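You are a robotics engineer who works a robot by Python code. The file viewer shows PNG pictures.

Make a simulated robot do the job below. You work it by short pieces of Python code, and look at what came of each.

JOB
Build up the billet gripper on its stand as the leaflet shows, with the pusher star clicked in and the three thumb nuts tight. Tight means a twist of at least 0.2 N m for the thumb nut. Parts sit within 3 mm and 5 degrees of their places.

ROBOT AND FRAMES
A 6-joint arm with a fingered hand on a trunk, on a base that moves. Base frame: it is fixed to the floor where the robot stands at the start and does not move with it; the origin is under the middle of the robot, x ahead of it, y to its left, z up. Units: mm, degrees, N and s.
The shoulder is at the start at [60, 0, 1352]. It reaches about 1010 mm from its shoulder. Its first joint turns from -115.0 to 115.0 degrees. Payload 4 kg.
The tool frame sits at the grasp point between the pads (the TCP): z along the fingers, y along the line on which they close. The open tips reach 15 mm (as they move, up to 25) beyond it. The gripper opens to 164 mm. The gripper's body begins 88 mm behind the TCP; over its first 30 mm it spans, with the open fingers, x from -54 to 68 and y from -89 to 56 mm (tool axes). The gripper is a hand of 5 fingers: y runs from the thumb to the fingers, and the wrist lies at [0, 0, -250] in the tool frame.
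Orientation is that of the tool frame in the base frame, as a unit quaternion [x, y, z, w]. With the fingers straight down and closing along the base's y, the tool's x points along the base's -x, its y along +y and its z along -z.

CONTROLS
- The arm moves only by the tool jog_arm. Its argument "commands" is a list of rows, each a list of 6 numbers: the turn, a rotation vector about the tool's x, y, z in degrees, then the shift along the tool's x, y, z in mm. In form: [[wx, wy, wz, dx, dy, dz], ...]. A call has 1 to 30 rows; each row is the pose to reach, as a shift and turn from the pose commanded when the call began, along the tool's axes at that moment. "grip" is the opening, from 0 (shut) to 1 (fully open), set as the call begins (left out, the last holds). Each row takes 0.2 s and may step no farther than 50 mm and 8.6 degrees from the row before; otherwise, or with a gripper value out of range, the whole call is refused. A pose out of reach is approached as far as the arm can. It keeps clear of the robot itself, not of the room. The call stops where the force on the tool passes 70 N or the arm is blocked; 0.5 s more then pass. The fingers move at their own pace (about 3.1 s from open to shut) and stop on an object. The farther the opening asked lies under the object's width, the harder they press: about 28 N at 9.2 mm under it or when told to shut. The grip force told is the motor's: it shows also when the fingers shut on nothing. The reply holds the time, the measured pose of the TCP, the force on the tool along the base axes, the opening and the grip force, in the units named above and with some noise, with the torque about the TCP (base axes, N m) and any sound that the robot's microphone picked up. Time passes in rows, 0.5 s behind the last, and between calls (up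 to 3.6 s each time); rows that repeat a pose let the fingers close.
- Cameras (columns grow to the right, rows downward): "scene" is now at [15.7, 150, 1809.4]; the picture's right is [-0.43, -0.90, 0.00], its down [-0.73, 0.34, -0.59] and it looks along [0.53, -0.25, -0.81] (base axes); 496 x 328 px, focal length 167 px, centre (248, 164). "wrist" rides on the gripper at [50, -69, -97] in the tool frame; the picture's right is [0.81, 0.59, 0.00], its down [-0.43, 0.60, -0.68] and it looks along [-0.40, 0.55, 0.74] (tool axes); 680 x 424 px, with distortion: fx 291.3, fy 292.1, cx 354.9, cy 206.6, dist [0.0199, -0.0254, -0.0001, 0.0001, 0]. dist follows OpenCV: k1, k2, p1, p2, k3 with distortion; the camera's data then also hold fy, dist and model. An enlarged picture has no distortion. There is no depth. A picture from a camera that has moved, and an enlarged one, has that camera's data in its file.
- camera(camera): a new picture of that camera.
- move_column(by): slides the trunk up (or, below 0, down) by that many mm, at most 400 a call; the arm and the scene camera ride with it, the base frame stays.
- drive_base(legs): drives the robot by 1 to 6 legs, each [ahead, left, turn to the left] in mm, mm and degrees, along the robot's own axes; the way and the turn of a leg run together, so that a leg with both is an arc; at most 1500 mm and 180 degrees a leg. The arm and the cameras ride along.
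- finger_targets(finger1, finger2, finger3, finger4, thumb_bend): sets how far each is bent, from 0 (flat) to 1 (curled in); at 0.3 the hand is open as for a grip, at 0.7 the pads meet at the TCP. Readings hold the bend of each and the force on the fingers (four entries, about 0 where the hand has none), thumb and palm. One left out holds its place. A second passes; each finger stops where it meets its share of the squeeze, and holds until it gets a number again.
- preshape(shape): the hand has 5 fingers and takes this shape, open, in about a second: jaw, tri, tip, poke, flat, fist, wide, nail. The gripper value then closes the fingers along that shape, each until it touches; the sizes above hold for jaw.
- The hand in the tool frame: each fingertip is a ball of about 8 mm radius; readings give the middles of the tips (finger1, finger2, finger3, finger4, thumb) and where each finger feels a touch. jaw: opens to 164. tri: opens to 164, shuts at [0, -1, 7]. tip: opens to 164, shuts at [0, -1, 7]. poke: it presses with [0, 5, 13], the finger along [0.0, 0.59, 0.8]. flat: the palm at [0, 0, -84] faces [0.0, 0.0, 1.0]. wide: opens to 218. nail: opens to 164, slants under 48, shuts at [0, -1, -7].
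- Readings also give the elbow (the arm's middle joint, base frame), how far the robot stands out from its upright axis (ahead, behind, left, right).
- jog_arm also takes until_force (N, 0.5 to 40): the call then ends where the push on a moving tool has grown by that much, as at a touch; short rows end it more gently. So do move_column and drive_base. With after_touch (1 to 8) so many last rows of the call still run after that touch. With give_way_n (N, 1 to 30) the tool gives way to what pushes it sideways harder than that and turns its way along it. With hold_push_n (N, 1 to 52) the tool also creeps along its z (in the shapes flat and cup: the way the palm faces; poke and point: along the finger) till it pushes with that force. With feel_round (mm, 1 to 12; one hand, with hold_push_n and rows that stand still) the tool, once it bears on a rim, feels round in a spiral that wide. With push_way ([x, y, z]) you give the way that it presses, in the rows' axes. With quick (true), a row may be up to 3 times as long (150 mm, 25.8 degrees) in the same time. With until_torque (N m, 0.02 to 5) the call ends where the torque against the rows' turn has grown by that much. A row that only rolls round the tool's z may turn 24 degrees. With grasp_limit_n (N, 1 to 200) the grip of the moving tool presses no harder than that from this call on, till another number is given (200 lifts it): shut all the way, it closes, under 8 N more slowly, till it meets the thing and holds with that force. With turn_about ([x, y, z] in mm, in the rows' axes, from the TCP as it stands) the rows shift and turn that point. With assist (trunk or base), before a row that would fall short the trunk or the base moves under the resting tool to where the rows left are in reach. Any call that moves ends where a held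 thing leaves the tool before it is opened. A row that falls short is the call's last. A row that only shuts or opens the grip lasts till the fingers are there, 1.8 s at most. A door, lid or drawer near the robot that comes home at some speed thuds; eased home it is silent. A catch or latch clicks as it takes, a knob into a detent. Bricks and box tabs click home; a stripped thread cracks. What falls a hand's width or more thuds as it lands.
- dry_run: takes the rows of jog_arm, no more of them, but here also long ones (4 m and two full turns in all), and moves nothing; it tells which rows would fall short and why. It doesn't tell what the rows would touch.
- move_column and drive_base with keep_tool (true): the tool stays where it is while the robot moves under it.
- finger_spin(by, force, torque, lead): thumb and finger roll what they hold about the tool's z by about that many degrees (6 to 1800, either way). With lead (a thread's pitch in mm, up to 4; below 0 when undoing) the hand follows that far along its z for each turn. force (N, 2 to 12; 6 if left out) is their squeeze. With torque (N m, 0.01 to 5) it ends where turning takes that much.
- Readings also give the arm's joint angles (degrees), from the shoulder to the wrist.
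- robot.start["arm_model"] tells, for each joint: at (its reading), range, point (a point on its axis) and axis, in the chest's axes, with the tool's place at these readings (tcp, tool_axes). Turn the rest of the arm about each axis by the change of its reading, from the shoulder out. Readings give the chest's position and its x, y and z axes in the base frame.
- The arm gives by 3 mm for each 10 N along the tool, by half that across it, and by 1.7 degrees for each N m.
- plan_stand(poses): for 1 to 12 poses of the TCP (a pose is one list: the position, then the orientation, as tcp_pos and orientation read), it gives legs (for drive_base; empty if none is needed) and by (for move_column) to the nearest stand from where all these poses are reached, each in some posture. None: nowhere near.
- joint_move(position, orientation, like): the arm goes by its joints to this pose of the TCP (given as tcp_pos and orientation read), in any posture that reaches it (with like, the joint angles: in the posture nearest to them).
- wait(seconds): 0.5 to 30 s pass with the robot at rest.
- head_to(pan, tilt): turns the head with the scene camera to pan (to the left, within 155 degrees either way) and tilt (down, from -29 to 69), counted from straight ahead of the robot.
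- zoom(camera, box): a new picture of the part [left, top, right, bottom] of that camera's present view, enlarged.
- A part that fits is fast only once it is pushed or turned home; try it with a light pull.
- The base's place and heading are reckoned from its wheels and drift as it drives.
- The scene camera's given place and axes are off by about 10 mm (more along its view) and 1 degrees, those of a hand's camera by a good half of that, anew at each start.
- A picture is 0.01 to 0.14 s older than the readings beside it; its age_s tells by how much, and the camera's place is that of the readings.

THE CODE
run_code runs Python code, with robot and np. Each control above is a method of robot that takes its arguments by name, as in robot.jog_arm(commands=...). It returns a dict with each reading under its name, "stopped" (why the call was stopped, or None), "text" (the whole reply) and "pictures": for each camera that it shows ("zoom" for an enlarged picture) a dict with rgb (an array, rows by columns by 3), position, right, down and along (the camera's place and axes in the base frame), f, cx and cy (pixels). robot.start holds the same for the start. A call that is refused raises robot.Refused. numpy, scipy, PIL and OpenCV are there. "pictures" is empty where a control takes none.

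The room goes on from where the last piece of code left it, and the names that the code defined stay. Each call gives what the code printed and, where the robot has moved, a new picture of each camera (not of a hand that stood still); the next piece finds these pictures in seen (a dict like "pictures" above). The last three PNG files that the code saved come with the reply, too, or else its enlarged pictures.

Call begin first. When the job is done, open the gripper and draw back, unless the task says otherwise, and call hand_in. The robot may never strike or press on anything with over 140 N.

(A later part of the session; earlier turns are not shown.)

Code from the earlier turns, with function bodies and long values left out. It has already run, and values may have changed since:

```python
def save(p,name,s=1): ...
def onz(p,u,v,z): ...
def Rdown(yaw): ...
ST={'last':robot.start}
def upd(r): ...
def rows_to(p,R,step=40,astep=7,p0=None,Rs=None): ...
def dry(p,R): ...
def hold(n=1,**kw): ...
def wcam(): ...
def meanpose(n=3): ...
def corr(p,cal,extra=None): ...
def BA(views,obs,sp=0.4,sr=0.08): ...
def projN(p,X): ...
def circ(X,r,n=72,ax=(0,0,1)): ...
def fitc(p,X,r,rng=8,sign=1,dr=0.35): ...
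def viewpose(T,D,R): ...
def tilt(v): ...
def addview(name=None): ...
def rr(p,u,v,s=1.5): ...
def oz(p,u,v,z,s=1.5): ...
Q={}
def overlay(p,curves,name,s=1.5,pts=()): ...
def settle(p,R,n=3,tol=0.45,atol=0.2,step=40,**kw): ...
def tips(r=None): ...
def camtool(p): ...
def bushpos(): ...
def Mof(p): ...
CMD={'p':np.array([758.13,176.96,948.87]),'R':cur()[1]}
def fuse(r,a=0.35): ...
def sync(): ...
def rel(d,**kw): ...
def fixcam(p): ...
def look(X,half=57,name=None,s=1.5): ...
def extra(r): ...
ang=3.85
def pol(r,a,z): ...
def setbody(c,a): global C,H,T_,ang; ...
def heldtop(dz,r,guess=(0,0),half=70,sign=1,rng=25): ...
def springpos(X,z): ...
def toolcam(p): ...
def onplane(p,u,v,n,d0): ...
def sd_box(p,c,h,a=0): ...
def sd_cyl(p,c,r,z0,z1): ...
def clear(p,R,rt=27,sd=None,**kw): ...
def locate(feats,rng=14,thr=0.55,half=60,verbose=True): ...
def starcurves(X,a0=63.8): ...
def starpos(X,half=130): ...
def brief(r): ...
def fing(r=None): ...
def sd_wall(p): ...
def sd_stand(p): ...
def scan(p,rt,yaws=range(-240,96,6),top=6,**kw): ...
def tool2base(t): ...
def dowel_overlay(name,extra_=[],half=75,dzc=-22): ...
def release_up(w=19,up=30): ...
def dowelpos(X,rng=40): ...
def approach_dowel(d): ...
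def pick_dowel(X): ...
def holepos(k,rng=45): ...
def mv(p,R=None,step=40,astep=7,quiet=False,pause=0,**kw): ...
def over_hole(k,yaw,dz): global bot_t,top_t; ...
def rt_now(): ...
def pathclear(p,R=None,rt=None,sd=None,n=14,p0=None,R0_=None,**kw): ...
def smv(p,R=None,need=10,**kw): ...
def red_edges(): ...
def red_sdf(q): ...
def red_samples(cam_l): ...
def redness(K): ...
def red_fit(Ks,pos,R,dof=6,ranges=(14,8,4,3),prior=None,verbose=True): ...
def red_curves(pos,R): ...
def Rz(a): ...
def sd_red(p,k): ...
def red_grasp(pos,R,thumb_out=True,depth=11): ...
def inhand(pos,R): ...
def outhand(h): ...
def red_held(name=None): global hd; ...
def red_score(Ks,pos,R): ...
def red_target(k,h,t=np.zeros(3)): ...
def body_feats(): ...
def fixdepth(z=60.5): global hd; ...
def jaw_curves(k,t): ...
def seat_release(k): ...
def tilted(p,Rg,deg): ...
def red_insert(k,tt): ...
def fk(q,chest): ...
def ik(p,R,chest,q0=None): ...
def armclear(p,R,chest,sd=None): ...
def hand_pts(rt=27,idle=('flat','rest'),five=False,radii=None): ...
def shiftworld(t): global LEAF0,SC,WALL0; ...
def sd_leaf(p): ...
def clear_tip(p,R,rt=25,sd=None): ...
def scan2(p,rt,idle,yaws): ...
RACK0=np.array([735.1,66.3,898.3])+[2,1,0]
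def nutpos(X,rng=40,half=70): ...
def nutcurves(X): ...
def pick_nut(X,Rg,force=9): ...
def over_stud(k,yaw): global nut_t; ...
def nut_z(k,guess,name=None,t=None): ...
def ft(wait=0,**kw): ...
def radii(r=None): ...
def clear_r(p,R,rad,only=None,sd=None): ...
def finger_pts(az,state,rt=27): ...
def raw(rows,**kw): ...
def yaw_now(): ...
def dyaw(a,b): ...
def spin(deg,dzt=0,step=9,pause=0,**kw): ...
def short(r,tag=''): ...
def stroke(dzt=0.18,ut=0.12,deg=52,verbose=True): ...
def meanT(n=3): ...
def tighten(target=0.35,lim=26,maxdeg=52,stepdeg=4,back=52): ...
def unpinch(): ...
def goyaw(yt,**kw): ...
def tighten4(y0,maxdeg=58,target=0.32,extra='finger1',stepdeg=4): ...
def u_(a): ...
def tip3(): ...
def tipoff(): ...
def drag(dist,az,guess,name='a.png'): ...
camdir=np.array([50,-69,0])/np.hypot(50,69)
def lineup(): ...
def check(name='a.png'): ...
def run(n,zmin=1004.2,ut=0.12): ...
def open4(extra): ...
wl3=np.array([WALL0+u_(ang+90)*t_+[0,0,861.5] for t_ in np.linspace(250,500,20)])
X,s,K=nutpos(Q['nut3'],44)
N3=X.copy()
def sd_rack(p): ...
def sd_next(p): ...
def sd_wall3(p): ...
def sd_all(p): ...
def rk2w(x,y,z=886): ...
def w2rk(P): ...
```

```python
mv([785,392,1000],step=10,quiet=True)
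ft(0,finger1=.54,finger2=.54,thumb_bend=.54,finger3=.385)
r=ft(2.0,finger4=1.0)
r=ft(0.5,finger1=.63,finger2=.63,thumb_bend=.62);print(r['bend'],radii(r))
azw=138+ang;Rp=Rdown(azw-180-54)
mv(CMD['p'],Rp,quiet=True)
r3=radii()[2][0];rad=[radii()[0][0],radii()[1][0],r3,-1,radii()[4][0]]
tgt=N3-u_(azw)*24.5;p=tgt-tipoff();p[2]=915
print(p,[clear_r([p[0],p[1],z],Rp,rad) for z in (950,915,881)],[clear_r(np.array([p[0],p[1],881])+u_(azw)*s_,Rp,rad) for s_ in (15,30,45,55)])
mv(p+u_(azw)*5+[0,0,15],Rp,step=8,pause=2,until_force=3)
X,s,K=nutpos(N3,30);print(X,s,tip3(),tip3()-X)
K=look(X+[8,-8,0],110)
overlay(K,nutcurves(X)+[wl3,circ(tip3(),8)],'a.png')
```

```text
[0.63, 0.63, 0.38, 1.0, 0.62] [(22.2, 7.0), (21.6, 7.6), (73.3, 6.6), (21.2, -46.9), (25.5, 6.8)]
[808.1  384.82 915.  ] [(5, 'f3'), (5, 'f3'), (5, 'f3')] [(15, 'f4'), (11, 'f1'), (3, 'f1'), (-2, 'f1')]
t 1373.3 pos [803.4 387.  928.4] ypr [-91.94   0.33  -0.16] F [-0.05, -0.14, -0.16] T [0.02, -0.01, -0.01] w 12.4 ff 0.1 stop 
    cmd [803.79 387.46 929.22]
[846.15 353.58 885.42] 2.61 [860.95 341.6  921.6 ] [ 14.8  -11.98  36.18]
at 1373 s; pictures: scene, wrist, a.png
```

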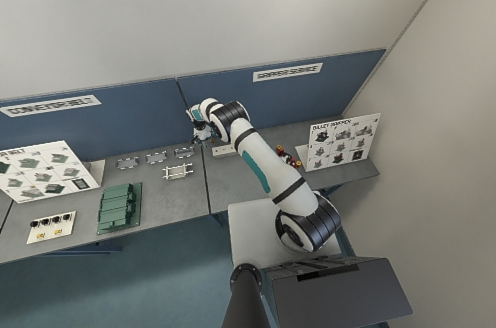

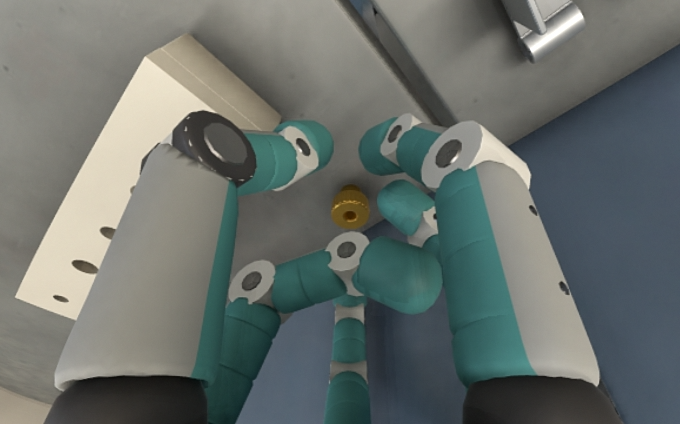

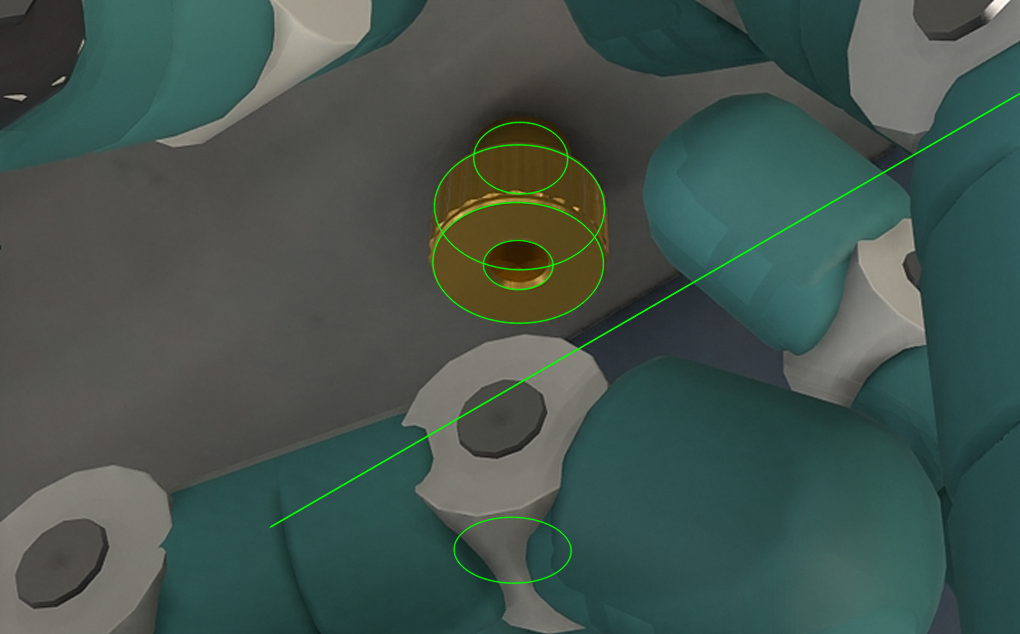

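```python
N3=X.copy()
d=tip3()-X; want=-u_(azw)*24.3
corr=want-d; corr[2]=0; print(corr)
rel(corr+[0,0,-18],step=3,pause=2,until_force=2.5)
X,s,K=nutpos(N3,20);print(X,s,tip3(),tip3()-X, tip3()-N3)
K=look(N3,110);overlay(K,nutcurves(N3)+[wl3,circ(tip3(),8)],'a.png')
```

```text
[ 4.31 -3.04  0.  ]
t 1375.3 pos [809.5 384.9 912.5] ypr [-91.94   0.24  -0.08] F [-0.27, 0.31, 0.18] T [0.02, 0.01, 0.03] w 12.4 ff 0.1 stop 
    cmd [808.48 384.56 911.57]
[844.43 355.52 885.42] 2.08 [867.06 339.51 905.72] [ 22.63 -16.01  20.3 ] [ 20.91 -14.07  20.3 ]
at 1375 s; pictures: scene, wrist, a.png
```

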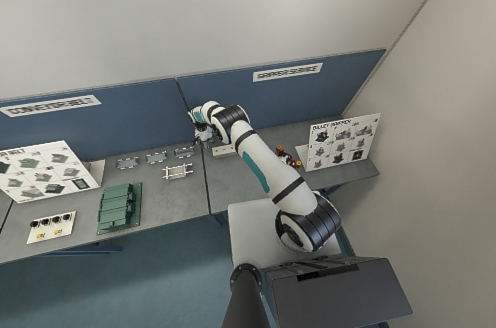

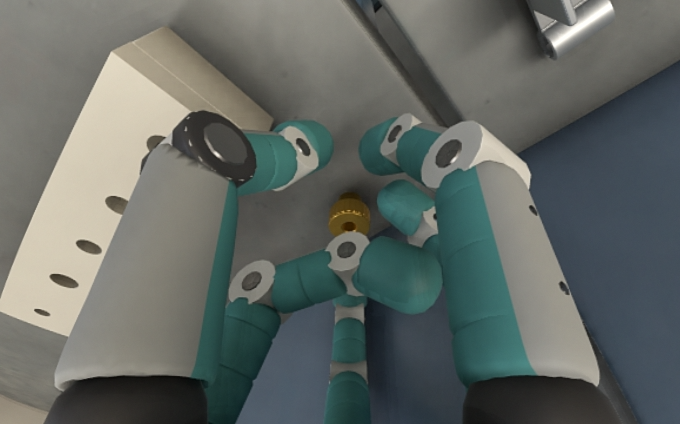

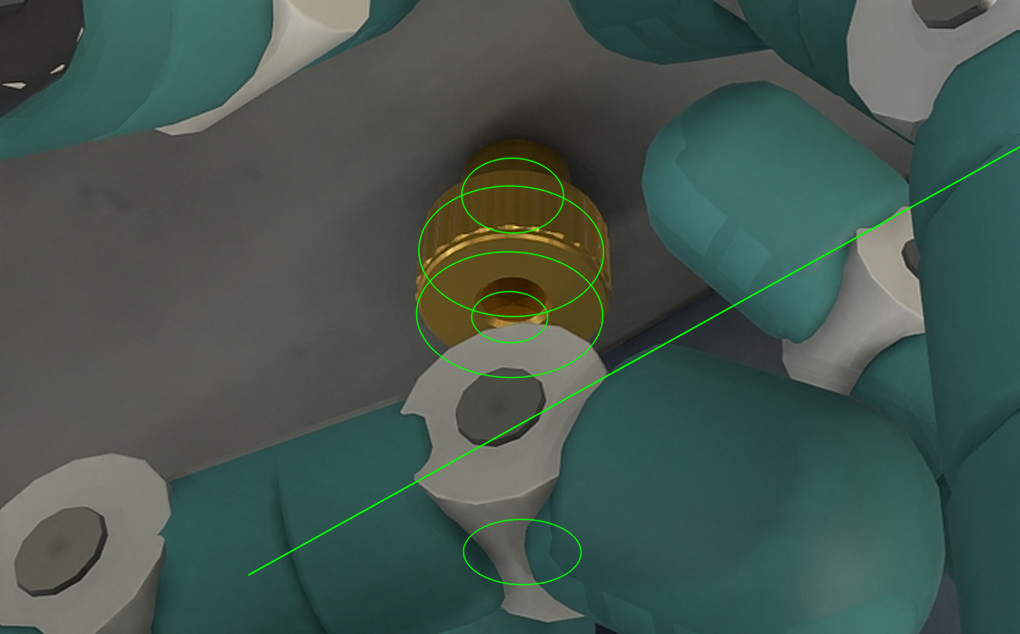

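```python
r=mv(CMD['p']+u_(azw)*1.5+[0,0,880.8-CMD['p'][2]],step=2.5,pause=2,until_force=2.5);print(r['finger forces'])
if not r['stopped']:
    r=rel(u_(azw)*24,step=1.5,pause=1,until_force=3);print(r['finger forces'])
g=tip3()+u_(azw)*21;g[2]=886
K=look(g-[0,0,10],110);overlay(K,nutcurves(g),'a.png')
```

```text
t 1378.5 pos [809.  385.9 881.3] ypr [-91.94   0.33  -0.16] F [-0.2, -0.17, 0.29] T [0.0, 0.02, 0.0] w 12.4 ff 0.0 stop 
    cmd [807.85 385.62 880.96]
[0.1, 0.0, 0.0, 0.1, 0.0, 0.0]
t 1382.4 pos [788.9 400.4 880.2] ypr [-91.94   0.24  -0.08] F [-0.3, -0.4, -0.5] T [0.01, 0.04, -0.02] w 12.4 ff 0.0 stop 
    cmd [788.95 400.43 880.74]
[0.0, 0.0, 0.2, 0.0, 0.1, 0.0]
at 1382 s; pictures: scene, wrist, a.png
```

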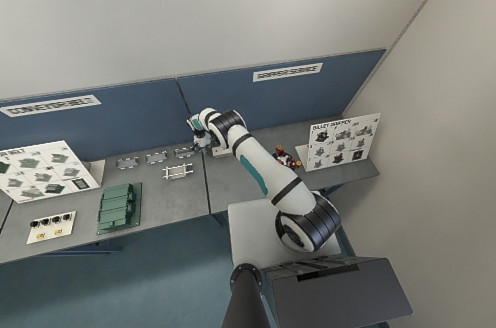

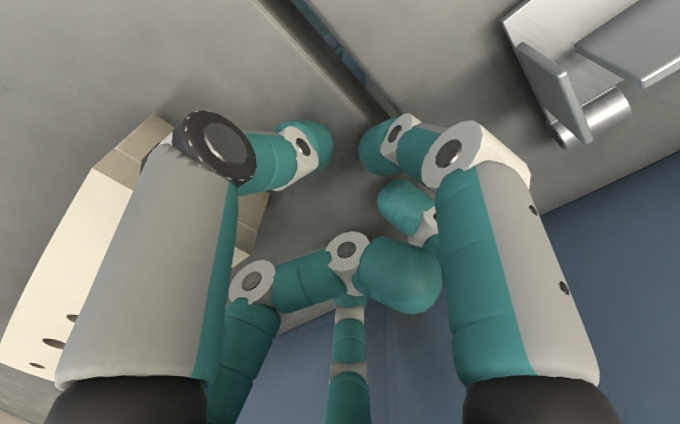

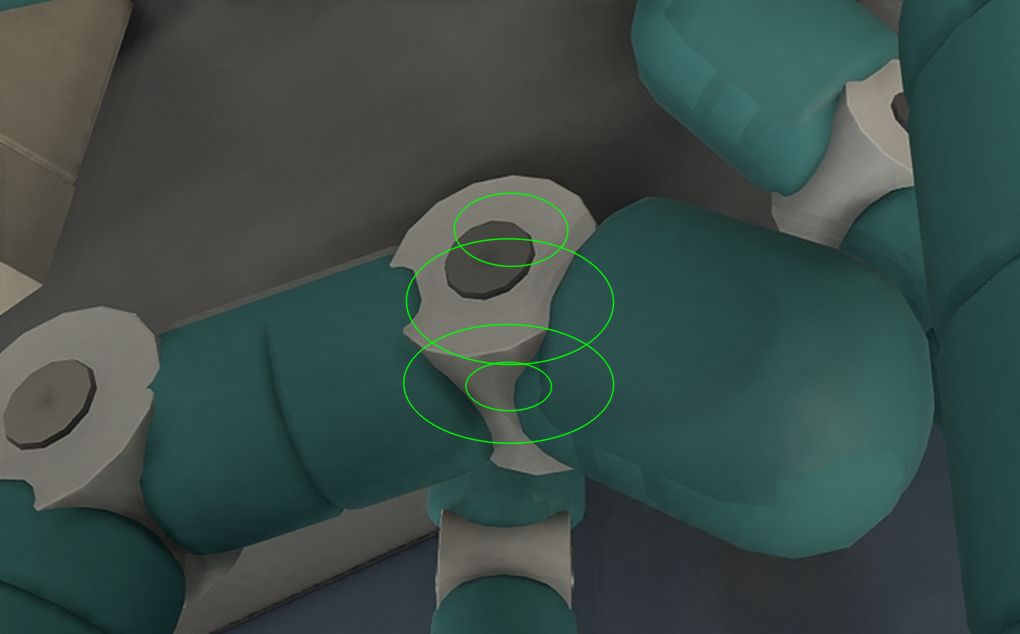

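```python
pl=CMD['p'].copy()
rel(-u_(azw)*3,step=1.5,quiet=True)
rel([0,0,42],step=4,pause=1,until_force=3)
X,s,K=nutpos(np.array([*g[:2],885.6]),40);d=tip3()-X;print(X,s,d,np.degrees(np.arctan2(-d[1],-d[0])),w2rk(X))
K=look(X,110);overlay(K,nutcurves(X)+[wl3],'a.png')
```

```text
t 1386.0 pos [792.8 399.7 922.6] ypr [-91.94   0.24  -0.08] F [-0.2, 0.4, 0.5] T [0.0, 0.01, -0.01] w 12.4 ff 0.0 stop 
    cmd [791.83 398.9  922.56]
[829.08 365.7  885.6 ] 2.49 [ 21.9  -10.81  29.41] 153.7185497272707 [111.8 291.6]
at 1386 s; pictures: scene, wrist, a.png
```

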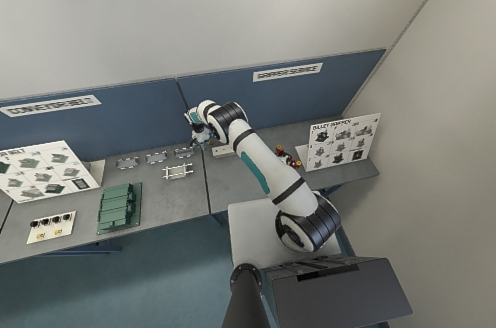

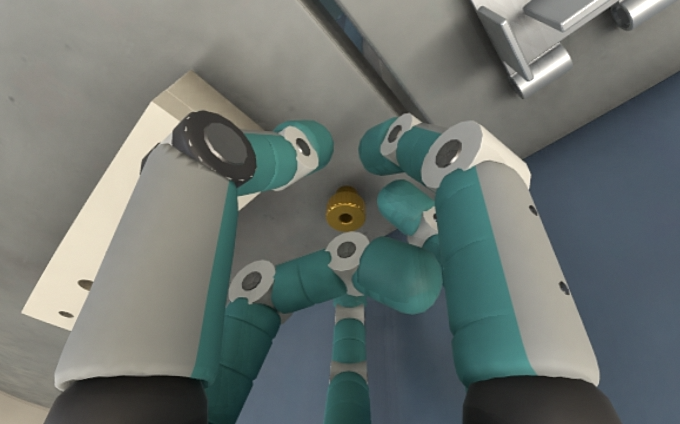

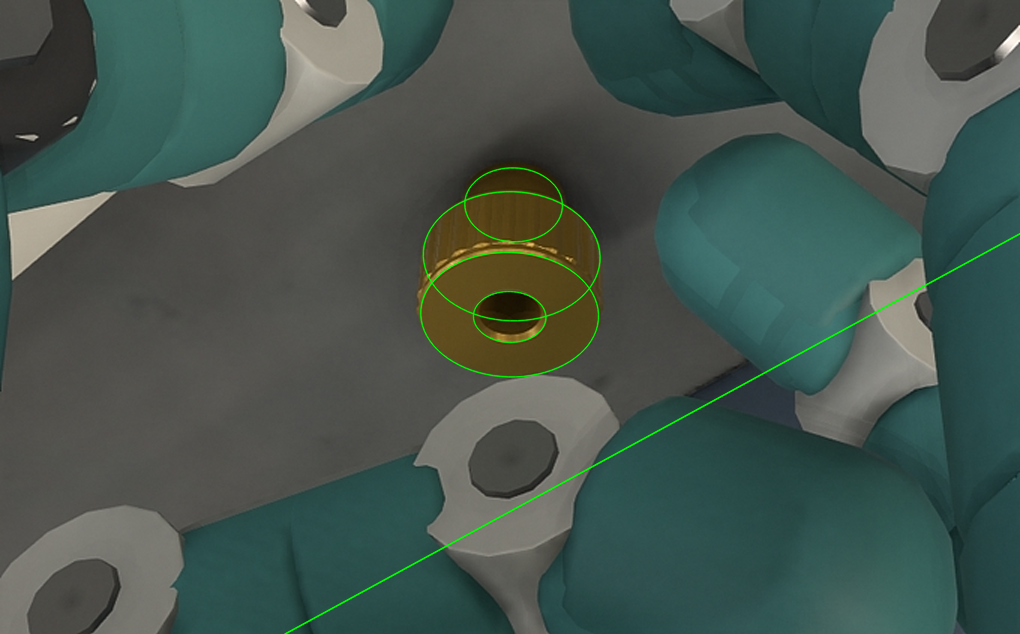

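```python
N3=X.copy()
K=look(rk2w(70,420,875),130,name='b.png')
for nm,xy in [('box corner',(60,404)),('b2',(120,404))]: print(nm,projN(K,rk2w(*xy,861.5))*1.5)
az2=135+ang
tgt=N3-u_(az2)*24.5;p=tgt-tipoff();p[2]=880.8
print(p-CMD['p'],[clear_r(p+u_(az2)*s_,Rp,rad,sd=sd_rack) for s_ in (0,10,20,34)],[clear_r(p+u_(az2)*s_,Rp,rad,sd=sd_next) for s_ in (0,10,20,34)], w2rk(p+u_(az2)*34))
overlay(K,[np.linspace(rk2w(-60,402,861.5),rk2w(160,402,861.5),20),np.linspace(rk2w(60,402,861.5),rk2w(60,480,861.5),20)],'b.png')
```

```text
box corner [[283.46  33.56]]
b2 [[486.61 403.82]]
[ -2.48  -4.5  -41.76] [(14, 'f4'), (16, 'f4'), (20, 'f4'), (28, 'f4')] [(18, 'f1'), (13, 'f1'), (7, 'f1'), (0, 'f1')] [ 50.1 346.9]
at 1386 s; pictures: b.png
```

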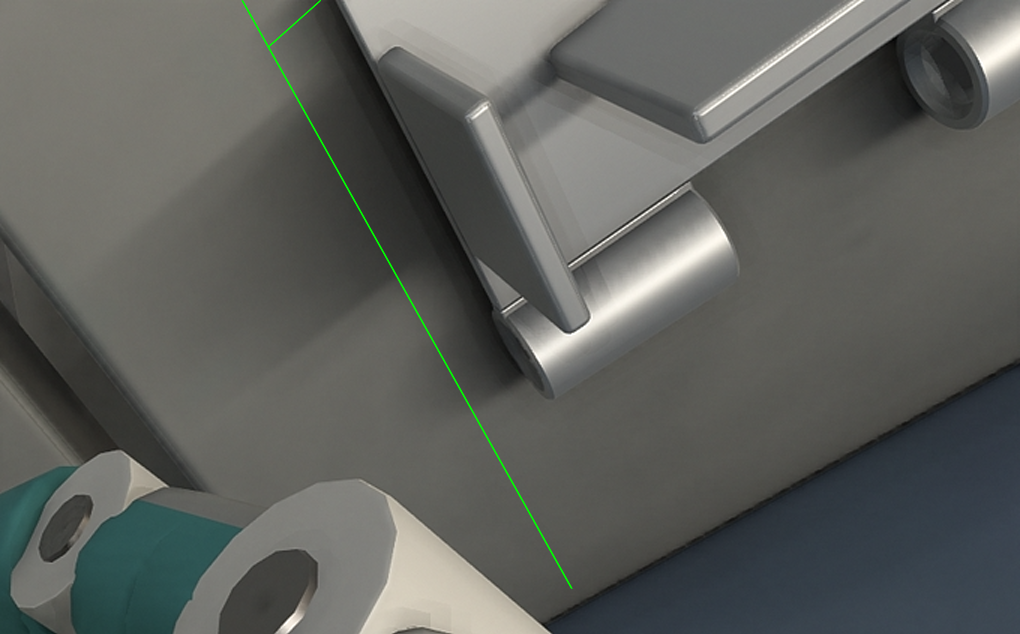

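```python
mv([p[0],p[1],905],Rp,step=4,pause=1,until_force=2.5,quiet=True)
r=mv(p,Rp,step=2.5,pause=2,until_force=2.5);print(r['finger forces'])
if not r['stopped']:
    r=rel(u_(az2)*33,step=1.5,pause=1,until_force=3);print(r['finger forces'])
g=tip3()+u_(azw)*21;g[2]=885.6
rel(-u_(azw)*3,step=1.5,quiet=True)
rel([0,0,42],step=4,pause=1,until_force=3)
X,s,K=nutpos(g,40);d=tip3()-X;print(X,s,d,np.degrees(np.arctan2(-d[1],-d[0])),w2rk(X))
K=look(X,110);overlay(K,nutcurves(X)+[wl3],'a.png')
sc_=[(y,)+clear_r([X[0],X[1],887.5],Rdown(y),[27]*5) for y in range(-100,-60,2)];print(sc_)
```

```text
t 1390.0 pos [789.7 392.3 880.7] ypr [-92.43  -0.24   0.08] F [-0.02, 0.12, -0.11] T [0.02, -0.01, -0.01] w 12.4 ff 0.1 stop 
    cmd [789.46 393.77 880.77]
[0.1, 0.1, 0.0, 0.0, 0.1, 0.0]
t 1395.0 pos [764.  416.9 880.9] ypr [-92.43  -0.24   0.08] F [0.5, -0.4, 0.1] T [-0.02, 0.0, -0.04] w 12.4 ff 0.0 stop 
    cmd [764.41 415.95 880.81]
[0.1, 0.0, 0.2, 0.0, 0.1, 0.0]
t 1398.4 pos [766.1 412.3 922.4] ypr [-92.43  -0.24   0.08] F [1.1, 0.9, -0.5] T [-0.01, -0.03, 0.0] w 12.4 ff 0.0 stop 
    cmd [766.51 413.26 922.51]
[811.15 387.23 885.6 ] 2.27 [ 12.81 -20.21  29.59] 122.3740987567378 [ 95.4 314.2]
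[(-100, 2, 'f2'), (-98, 3, 'f2'), (-96, 4, 'f2'), (-94, 5, 'f2'), (-92, 6, 'f2'), (-90, 7, 'f2'), (-88, 8, 'f2'), (-86, 9, 'f2'), (-84, 9, 'f3'), (-82, 7, 'f3'), (-80, 6, 'f3'), (-78, 5, 'f3'), (-76, 4, 'f3'), (-74, 3, 'f3'), (-72, 2, 'f3'), (-70, 2, 'f3'), (-68, 1, 'f3'), (-66, 0, 'f3'), (-64, 0, 'f3'), (-62, -1, 'f3')]
at 1398 s; pictures: scene, wrist, a.png
```

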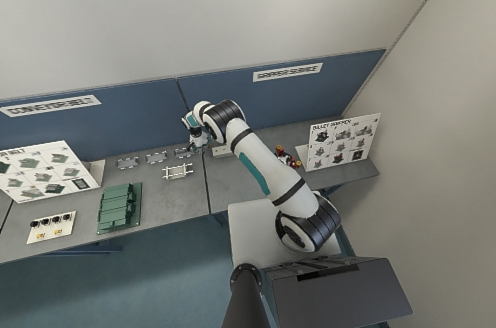

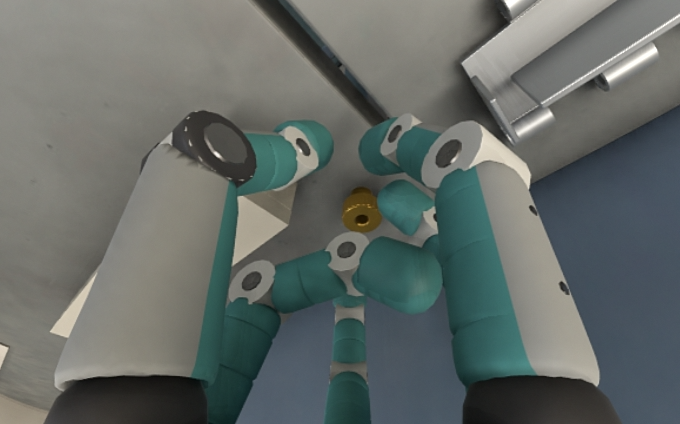

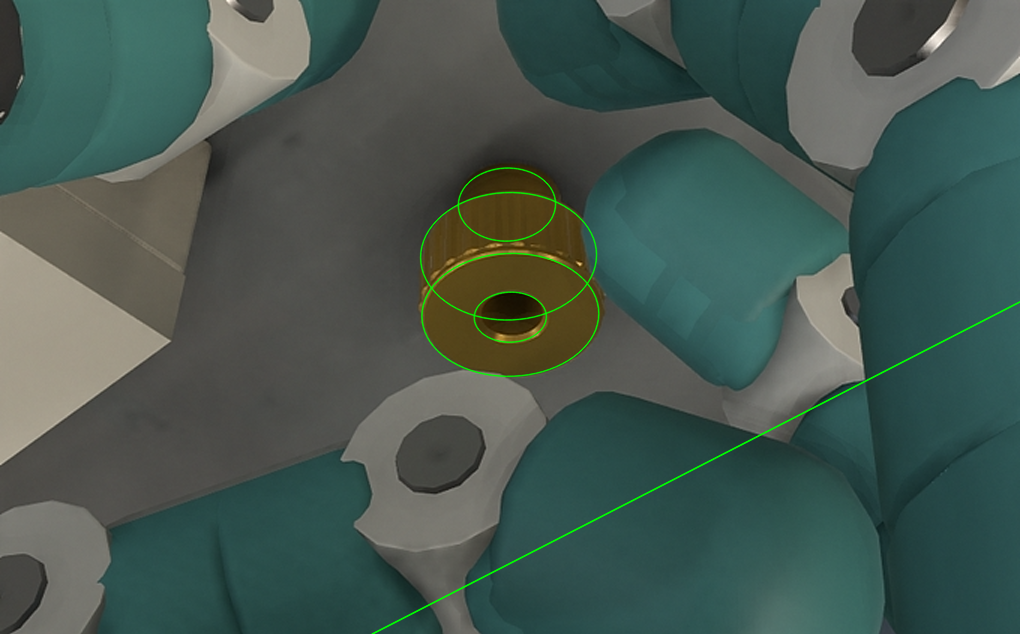

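```python
N3=X.copy()
Rg=Rdown(-85)
mv([755,405,990],Rg,step=12,quiet=True)
mv([720,390,1030],Rg,step=15,quiet=True)
ft(0,finger1=.52,finger2=.52,thumb_bend=.52,finger3=.52); r=ft(1.0,finger4=.52)
r=upd(robot.preshape(shape='jaw'))
r=hold(8,grip=39/164);print(r['grip_width'],radii(r))
rad=[x[0] for x in radii()]
print([clear_r([N3[0],N3[1],z],Rg,rad) for z in (990,930,900,887)])
mv([N3[0]-10,N3[1],990],Rg,step=15,quiet=True)
mv([N3[0]-2,N3[1],925],Rg,step=8,pause=2,until_force=3)
X,s,K=nutpos(N3,30);print(X,s,X-CMD['p']);overlay(K,nutcurves(X),'a.png')
```

```text
38.7 [(27.5, 7.2), (27.2, 7.1), (27.1, 6.9), (26.2, 6.0), (28.1, 6.8)]
[(9, 'f3'), (9, 'f3'), (9, 'f3'), (9, 'f3')]
t 1414.5 pos [807.5 387.7 923.3] ypr [-84.73   0.07  -0.25] F [0.46, -0.35, -0.28] T [0.01, 0.02, 0.01] w 38.7 ff 0.1 stop 
    cmd [808.39 387.45 924.21]
[811.01 386.59 885.6 ] 2.08 [  2.62  -0.86 -38.61]
at 1415 s; pictures: scene, wrist, a.png
```

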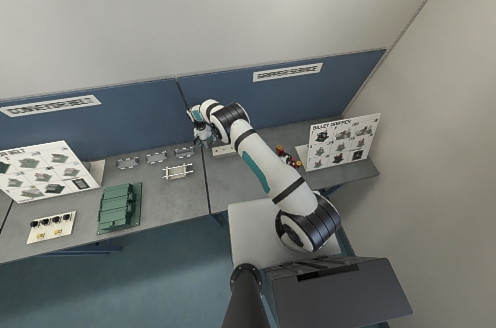

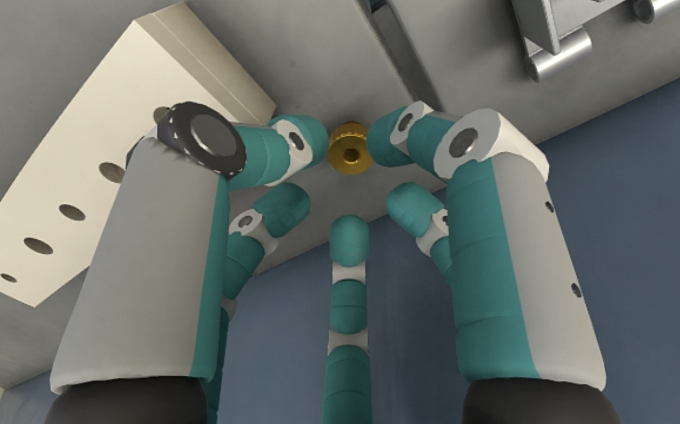

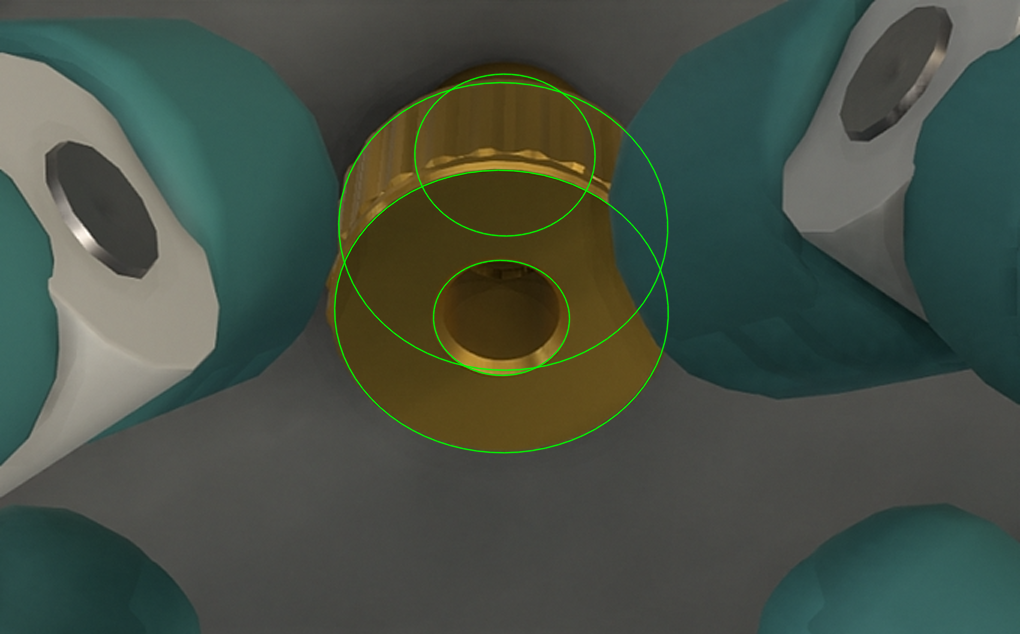

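```python
N3=X.copy()
dz=pick_nut(N3,Rg,force=10)
print(dz,ST['last']['fingertips'])
```

```text
[810.98 386.54 885.6 ] 2.06
t 1417.2 pos [811.1 386.9 887.3] ypr [-85.22   0.08   0.08] F [-0.4, 0.2, 0.8] T [-0.03, 0.01, -0.01] w 38.7 ff 0.1 stop 
    cmd [811.01 386.64 887.08]
[810.71 386.93 885.6 ] 2.24 [-0.3   0.29 -1.48]
t 1419.2 pos [810.7 386.9 887.3] ypr [-85.22   0.08   0.08] F [-0.04, 0.14, 0.12] T [0.02, 0.02, 0.0] w 21.2 ff 9.9 stop 
   tips [[16.8, -6.2, 6.2], [10.3, 13.4, 5.8], [-11.3, 14.1, 5.8], [-16.6, -5.2, 6.0], [-0.7, -17.9, 6.2]] ff [9.5, 9.6, 8.9, 9.0, 8.7, 0.0] touch [[11.6, -3.6, 6.2], [6.9, 8.7, 5.5], [-6.6, 11.4, 5.8], [-11.8, -5.2, 5.4], [-1.5, -11.4, 6.6]]
   tips [[16.8, -6.2, 6.2], [9.1, 12.8, 6.4], [-11.3, 14.1, 5.8], [-17.1, -6.0, 5.9], [0.5, -16.6, 6.2]] ff [10.0, 9.4, 9.2, 8.9, 8.6, 0.1] touch [[12.0, -4.9, 6.0], [7.0, 8.5, 6.5], [-6.6, 11.4, 6.6], [-12.4, -4.5, 5.8], [-0.6, -11.9, 5.7]]
[-0.44 -0.38 -1.48] 1.95
-1.481632809440839 [[16.8, -6.2, 6.2], [9.1, 12.8, 6.4], [-11.3, 14.1, 5.8], [-17.1, -6.0, 5.9], [0.5, -16.6, 6.2]]
at 1421 s; pictures: scene, wrist, a.png, b.png
```

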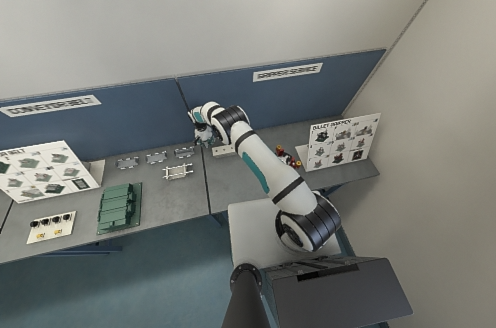

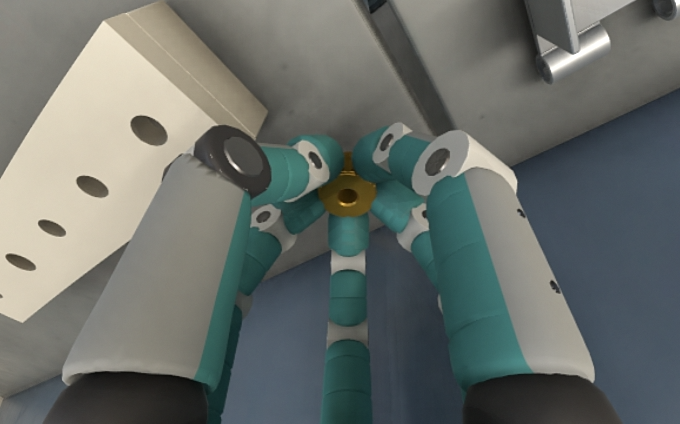

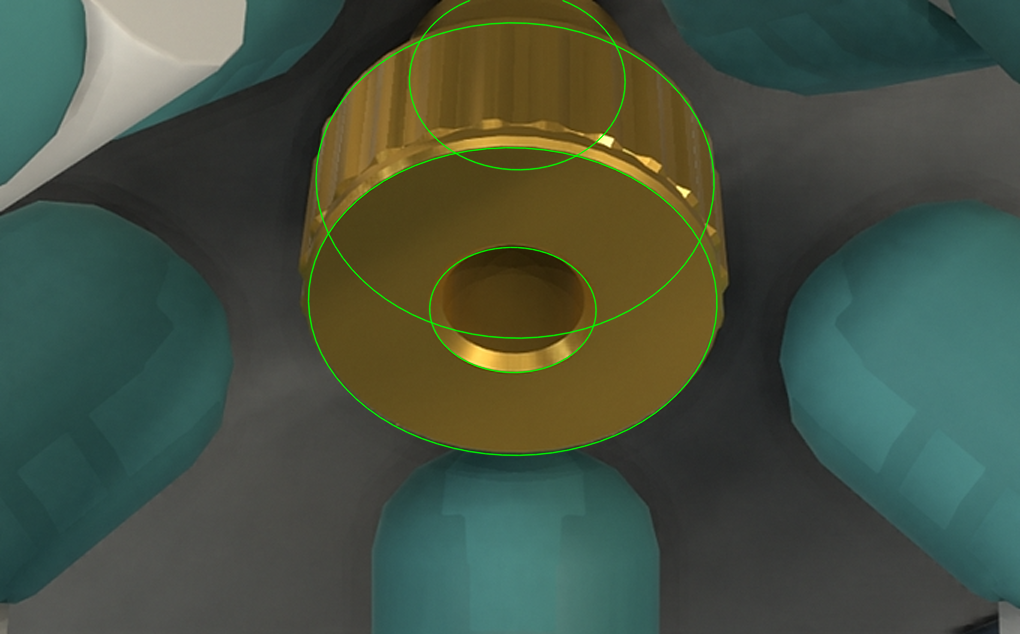

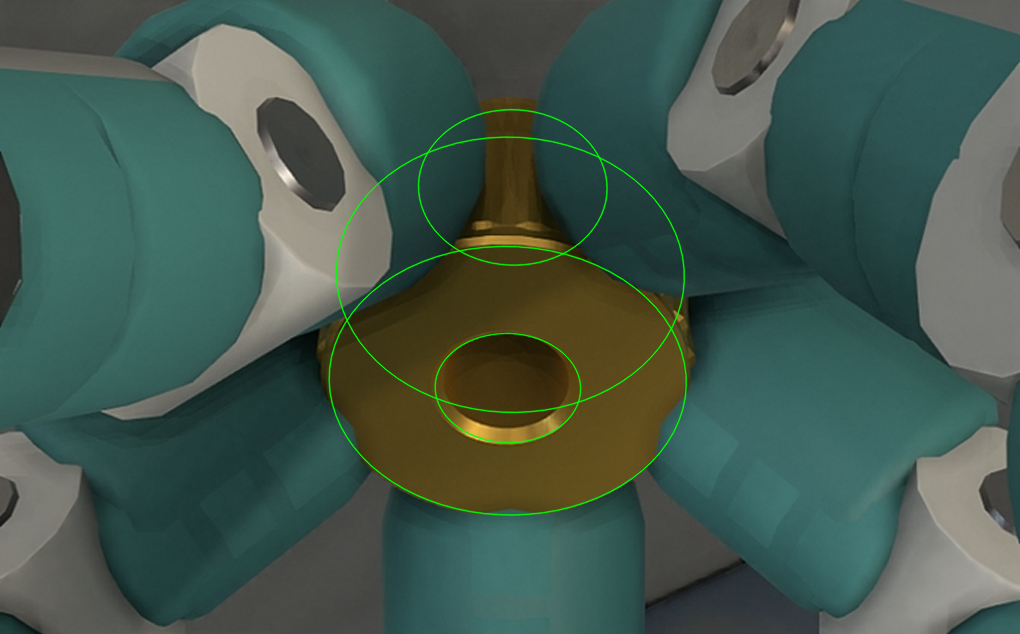

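```python
mv(CMD['p']+[-8,0,70],step=10,quiet=True)
PN=np.array([620,240,885.6])
print(scan2([PN[0],PN[1],887],29,('flat','rest'),range(-90,-20,15)))
smv([PN[0],PN[1],975],Rdown(-45),step=20,quiet=True)
smv([PN[0],PN[1],898],step=10,pause=1)
save(wcam(),'a.png')
r=mv([PN[0],PN[1],883],step=1,pause=1,until_force=2.5)
```

```text
[(-90, 48, 'f2'), (-75, 45, 'f3'), (-60, 41, 'f3'), (-45, 40, 'f3'), (-30, 21, 'f4')]
t 1428.1 pos [619.1 239.3 896.1] ypr [-45.28  -0.17  -0.19] F [0.3, 0.9, 0.2] T [0.02, -0.02, 0.02] w 21.4 ff 9.6 stop 
    cmd [619.54 239.64 897.03]
t 1431.6 pos [618.7 240.3 886.1] ypr [-45.28  -0.21  -0.09] F [0.7, 1.2, -0.2] T [0.04, 0.01, -0.02] w 21.3 ff 10.4 stop stopped in row 15: the force on the tool changed by as much as was ask
    cmd [619.94 239.95 884.93]
at 1432 s; pictures: scene, wrist, a.png
```

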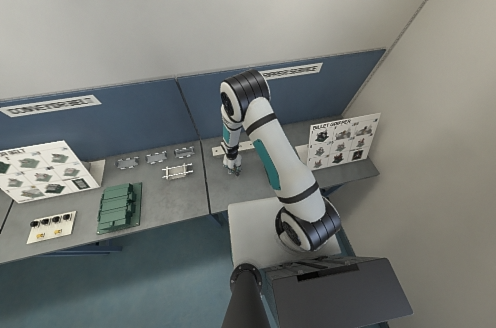

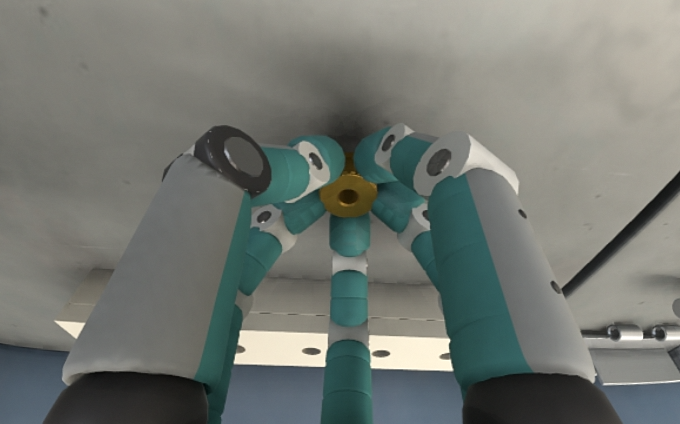

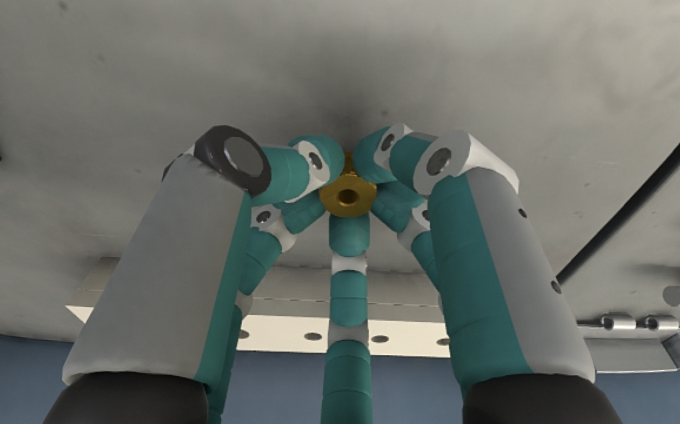

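```python
r=hold(5,grip=42/164);print(r['grip_width'])
rel([0,0,30],step=4,quiet=True)
X,s,K=nutpos(np.array([*CMD['p'][:2],885.3]),30);print(X,s);N3=X.copy()
mv([N3[0]-10,N3[1]+10,960],step=10,quiet=True)
hold(1,grasp_limit_n=200)
r=upd(robot.preshape(shape='tip'))
r=hold(8,grip=42/164);print(r['grip_width'],radii(r))
Rg=Rdown(-45)
smv([N3[0],N3[1],920],Rg,step=10,pause=1)
dz=pick_nut(N3,Rg,force=9)
print(dz,ST['last']['fingertips'])
```

```text
42.0
[619.21 239.53 885.3 ] 2.23
43.0 [(117.4, -10.6), (28.8, 5.4), (29.3, 5.5), (118.5, -11.6), (29.3, 6.3)]
t 1444.1 pos [617.9 237.7 919.6] ypr [-44.67   0.    -0.  ] F [-0.2, -0.5, -0.7] T [0.01, 0.0, 0.01] w 43.0 ff 0.1 stop 
    cmd [618.72 238.85 919.85]
[619.19 240.8  885.3 ] 2.28
t 1447.2 pos [617.6 240.3 888.3] ypr [-45.18   0.19  -0.17] F [0.7, 0.2, -0.4] T [-0.01, 0.0, 0.01] w 43.0 ff 0.1 stop 
    cmd [618.76 240.67 887.36]
[618.02 239.57 885.3 ] 1.97 [-0.73 -1.1  -2.06]
t 1448.0 pos [618.9 238.8 887.9] ypr [-45.18   0.09  -0.21] F [0.0, 1.2, 0.3] T [0.03, -0.02, 0.0] w 43.0 ff 0.0 stop 
    cmd [618.2  239.41 887.19]
t 1450.5 pos [618.8 238.8 887.7] ypr [-45.18   0.19  -0.17] F [0.06, 0.15, 0.26] T [0.03, 0.02, -0.01] w 21.9 ff 8.9 stop 
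   tips [[92.1, -30.6, 3.7], [10.8, 14.9, 6.0], [-10.9, 16.3, 6.3], [-90.8, -30.4, 3.6], [-0.8, -16.2, 6.0]] ff [0.1, 4.6, 4.3, 0.0, 7.3, 0.0] touch [None, [7.0, 9.8, 5.6], [-7.5, 11.9, 6.1], None, [-0.5, -10.6, 6.6]]
   tips [[89.4, -28.4, 5.4], [10.8, 14.9, 6.0], [-12.4, 15.9, 6.6], [-88.6, -29.1, 5.1], [-0.8, -16.2, 6.0]] ff [0.0, 4.5, 4.6, 0.1, 7.1, 0.0] touch [None, [6.2, 9.8, 6.6], [-6.9, 12.0, 5.9], None, [-0.2, -11.0, 6.1]]
[ 1.14 -0.07 -1.89] 2.14
-1.885886162287079 [[89.4, -28.4, 5.4], [10.8, 14.9, 6.0], [-12.4, 15.9, 6.6], [-88.6, -29.1, 5.1], [-0.8, -16.2, 6.0]]
at 1452 s; pictures: scene, wrist, a.png, b.png
```

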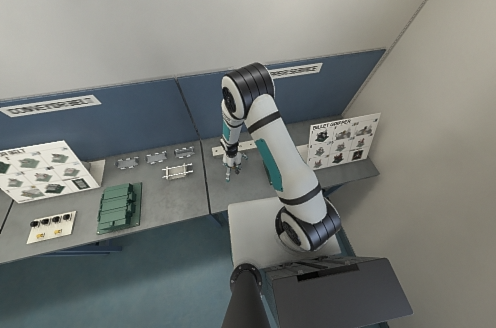

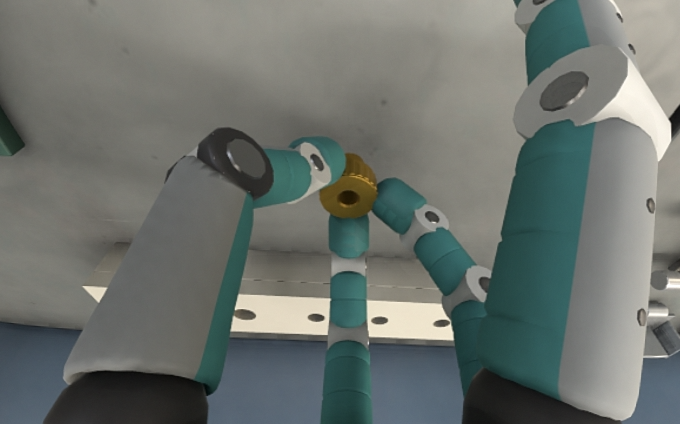

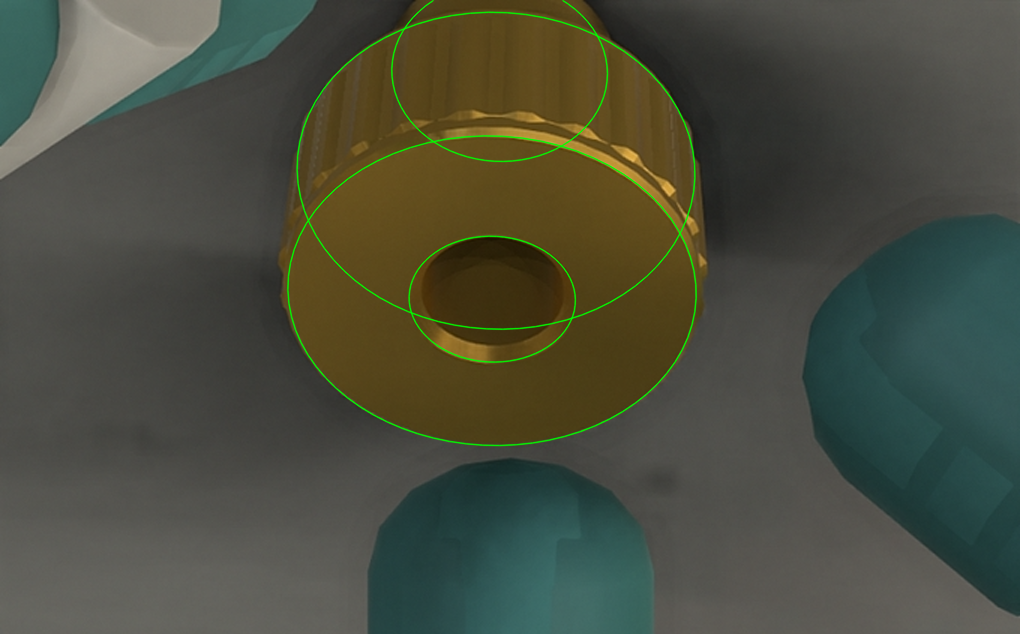

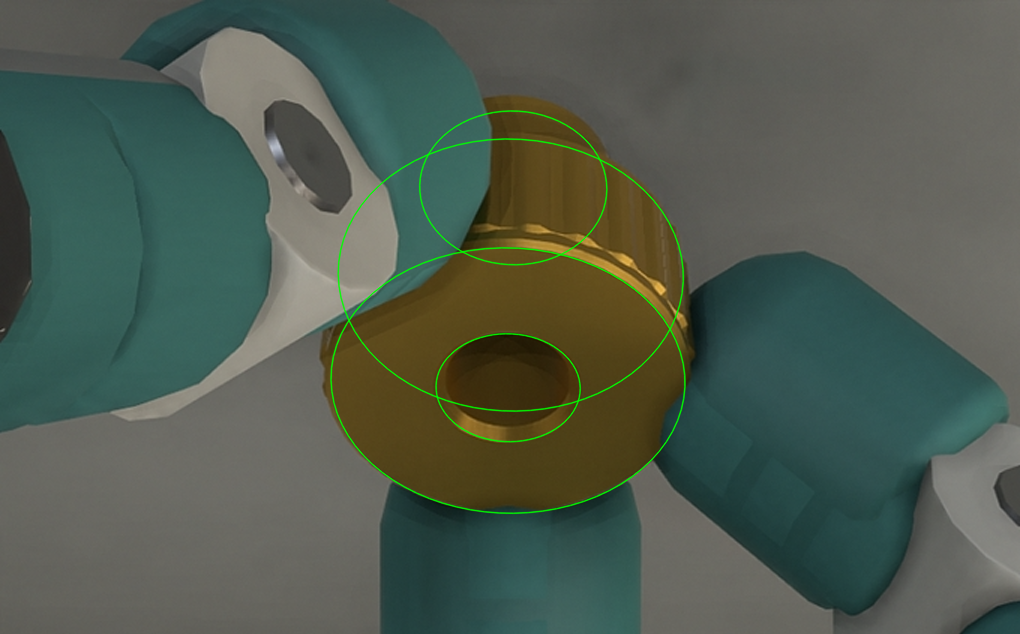

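```python
dz=-0.7
rel([0,0,-22],step=4,quiet=True,until_force=2.5)
r=hold(1,grasp_limit_n=13); r=ft(1.5,finger1=0,finger4=0); fing(); print(r['bend'])
rel([0,0,30],step=5,quiet=True)
smv([600,220,1085],Rdown(-38),step=20,quiet=True)
print(robot.dry_run(commands=rows_to([*T_['B'][:2],1085],Rdown(-38),60,7,CMD['p'],CMD['R']))['text'][:200])
Xs,Rk,t=over_stud('B',-38)
print([ (y,clear_r([*Xs[:2],1006],Rdown(y),[117,20,20,117,18])) for y in (-44,-38,-32)])
```

```text
tips [[104.4, -33.6, -5.3], [10.8, 13.3, 5.7], [-11.2, 16.0, 5.7], [-106.2, -35.5, -6.0], [-0.8, -16.2, 6.0]] ff [0.0, 7.0, 6.8, 0.1, 10.6, 0.0] touch [None, [6.2, 10.1, 6.4], [-7.4, 12.1, 6.1], None, [-0.1, -11.6, 6.2]]
[0.13, 0.65, 0.65, 0.12, 0.65]
every row is in reach
fingertips at the last pose, as now bent (base frame): [[423.0, 65.0, 1091.0], [526.0, 45.0, 1079.0], [545.0, 33.0, 1079.0], [588.0, -66.0, 1091.0], [517.0, 14.0, 1079.0]]
t 1464.8 pos [ 524.6   27.5 1047.3] ypr [-38.39   0.04  -0.11] F [-0.5, 0.0, -0.5] T [-0.02, 0.02, -0.03] w 92.2 ff 11.5 stop 
    cmd [ 525.86   27.18 1047.75]
nut [-0.29  0.32  0.7 ] 2.22
    [526.56  27.   990.4 ] 0.45 [0.58 0.42 0.  ]
    [539.37   7.9  982.4 ] 0.4 [-2.73 -2.55  0.  ]
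    [600.38  13.87 953.3 ] 0.28 [-5.55  1.02  0.  ]
    [510.69 -46.29 953.3 ] 0.91 [ 0.88 -0.44  0.  ]
    [607.63 -93.88 953.3 ] 0.82 [ 1.58 -0.77  0.  ]
(array([ 0.38, -0.06,  1.37]), [0.0, 0.0])
stud [-4.68  0.09  0.  ] 0.45134876247778294
[(-44, (4, 'f4')), (-38, (6, 'f3')), (-32, (6, 'f3'))]
at 1465 s; pictures: scene, wrist, a.png
```

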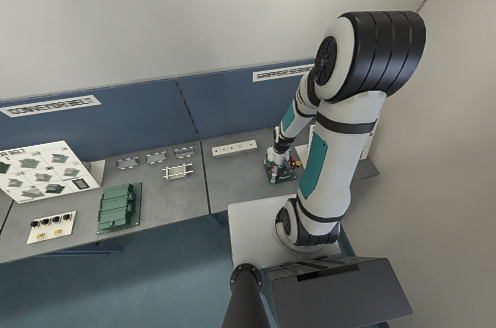

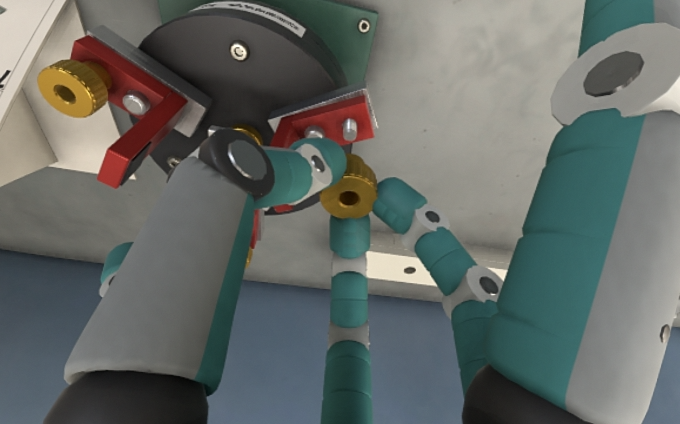

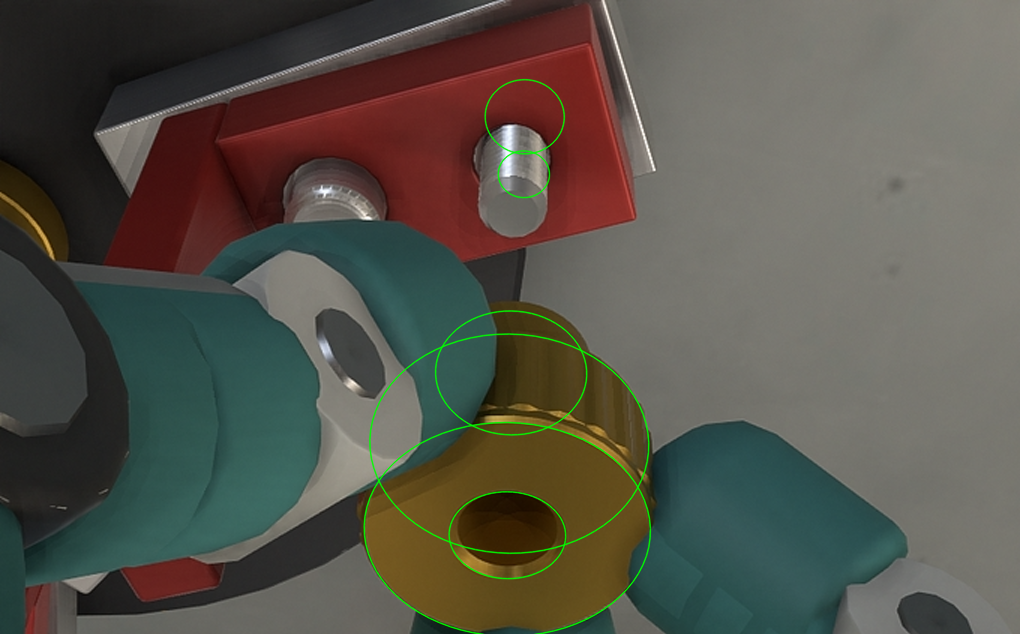

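```python
K=look(T_['B']+[0,0,22],100)
Xs=onz(K,513/1.5,212.5/1.5,T_['B'][2]);print(Xs-T_['B'])
overlay(K,[circ(Xs,2.9),circ(Xs-[0,0,14],4.75)],'b.png')
p=Xs-Rk.apply(nut_t+0.5*camdir);p[2]=1031
mv(p,Rk,step=3,pause=2,until_force=3)
Xn,s,K=nutpos(CMD['p']+[0,0,dz],30);print('nut-stud',Xn-Xs,s)
K=look(Xs+[0,0,15],90);overlay(K,nutcurves(Xn)+[circ(Xs,2.9),circ(Xs-[0,0,14],4.75)],'a.png')
```

```text
[0.3  0.15 0.  ]
t 1466.6 pos [ 527.3   27.1 1032.1] ypr [-37.81  -0.11   0.33] F [-0.13, 0.08, -0.26] T [-0.01, 0.02, 0.0] w 92.2 ff 12.3 stop 
    cmd [ 527.01   27.19 1031.3 ]
nut-stud [ 0.59  0.11 40.2 ] 2.19
at 1467 s; pictures: scene, wrist, b.png, a.png
```

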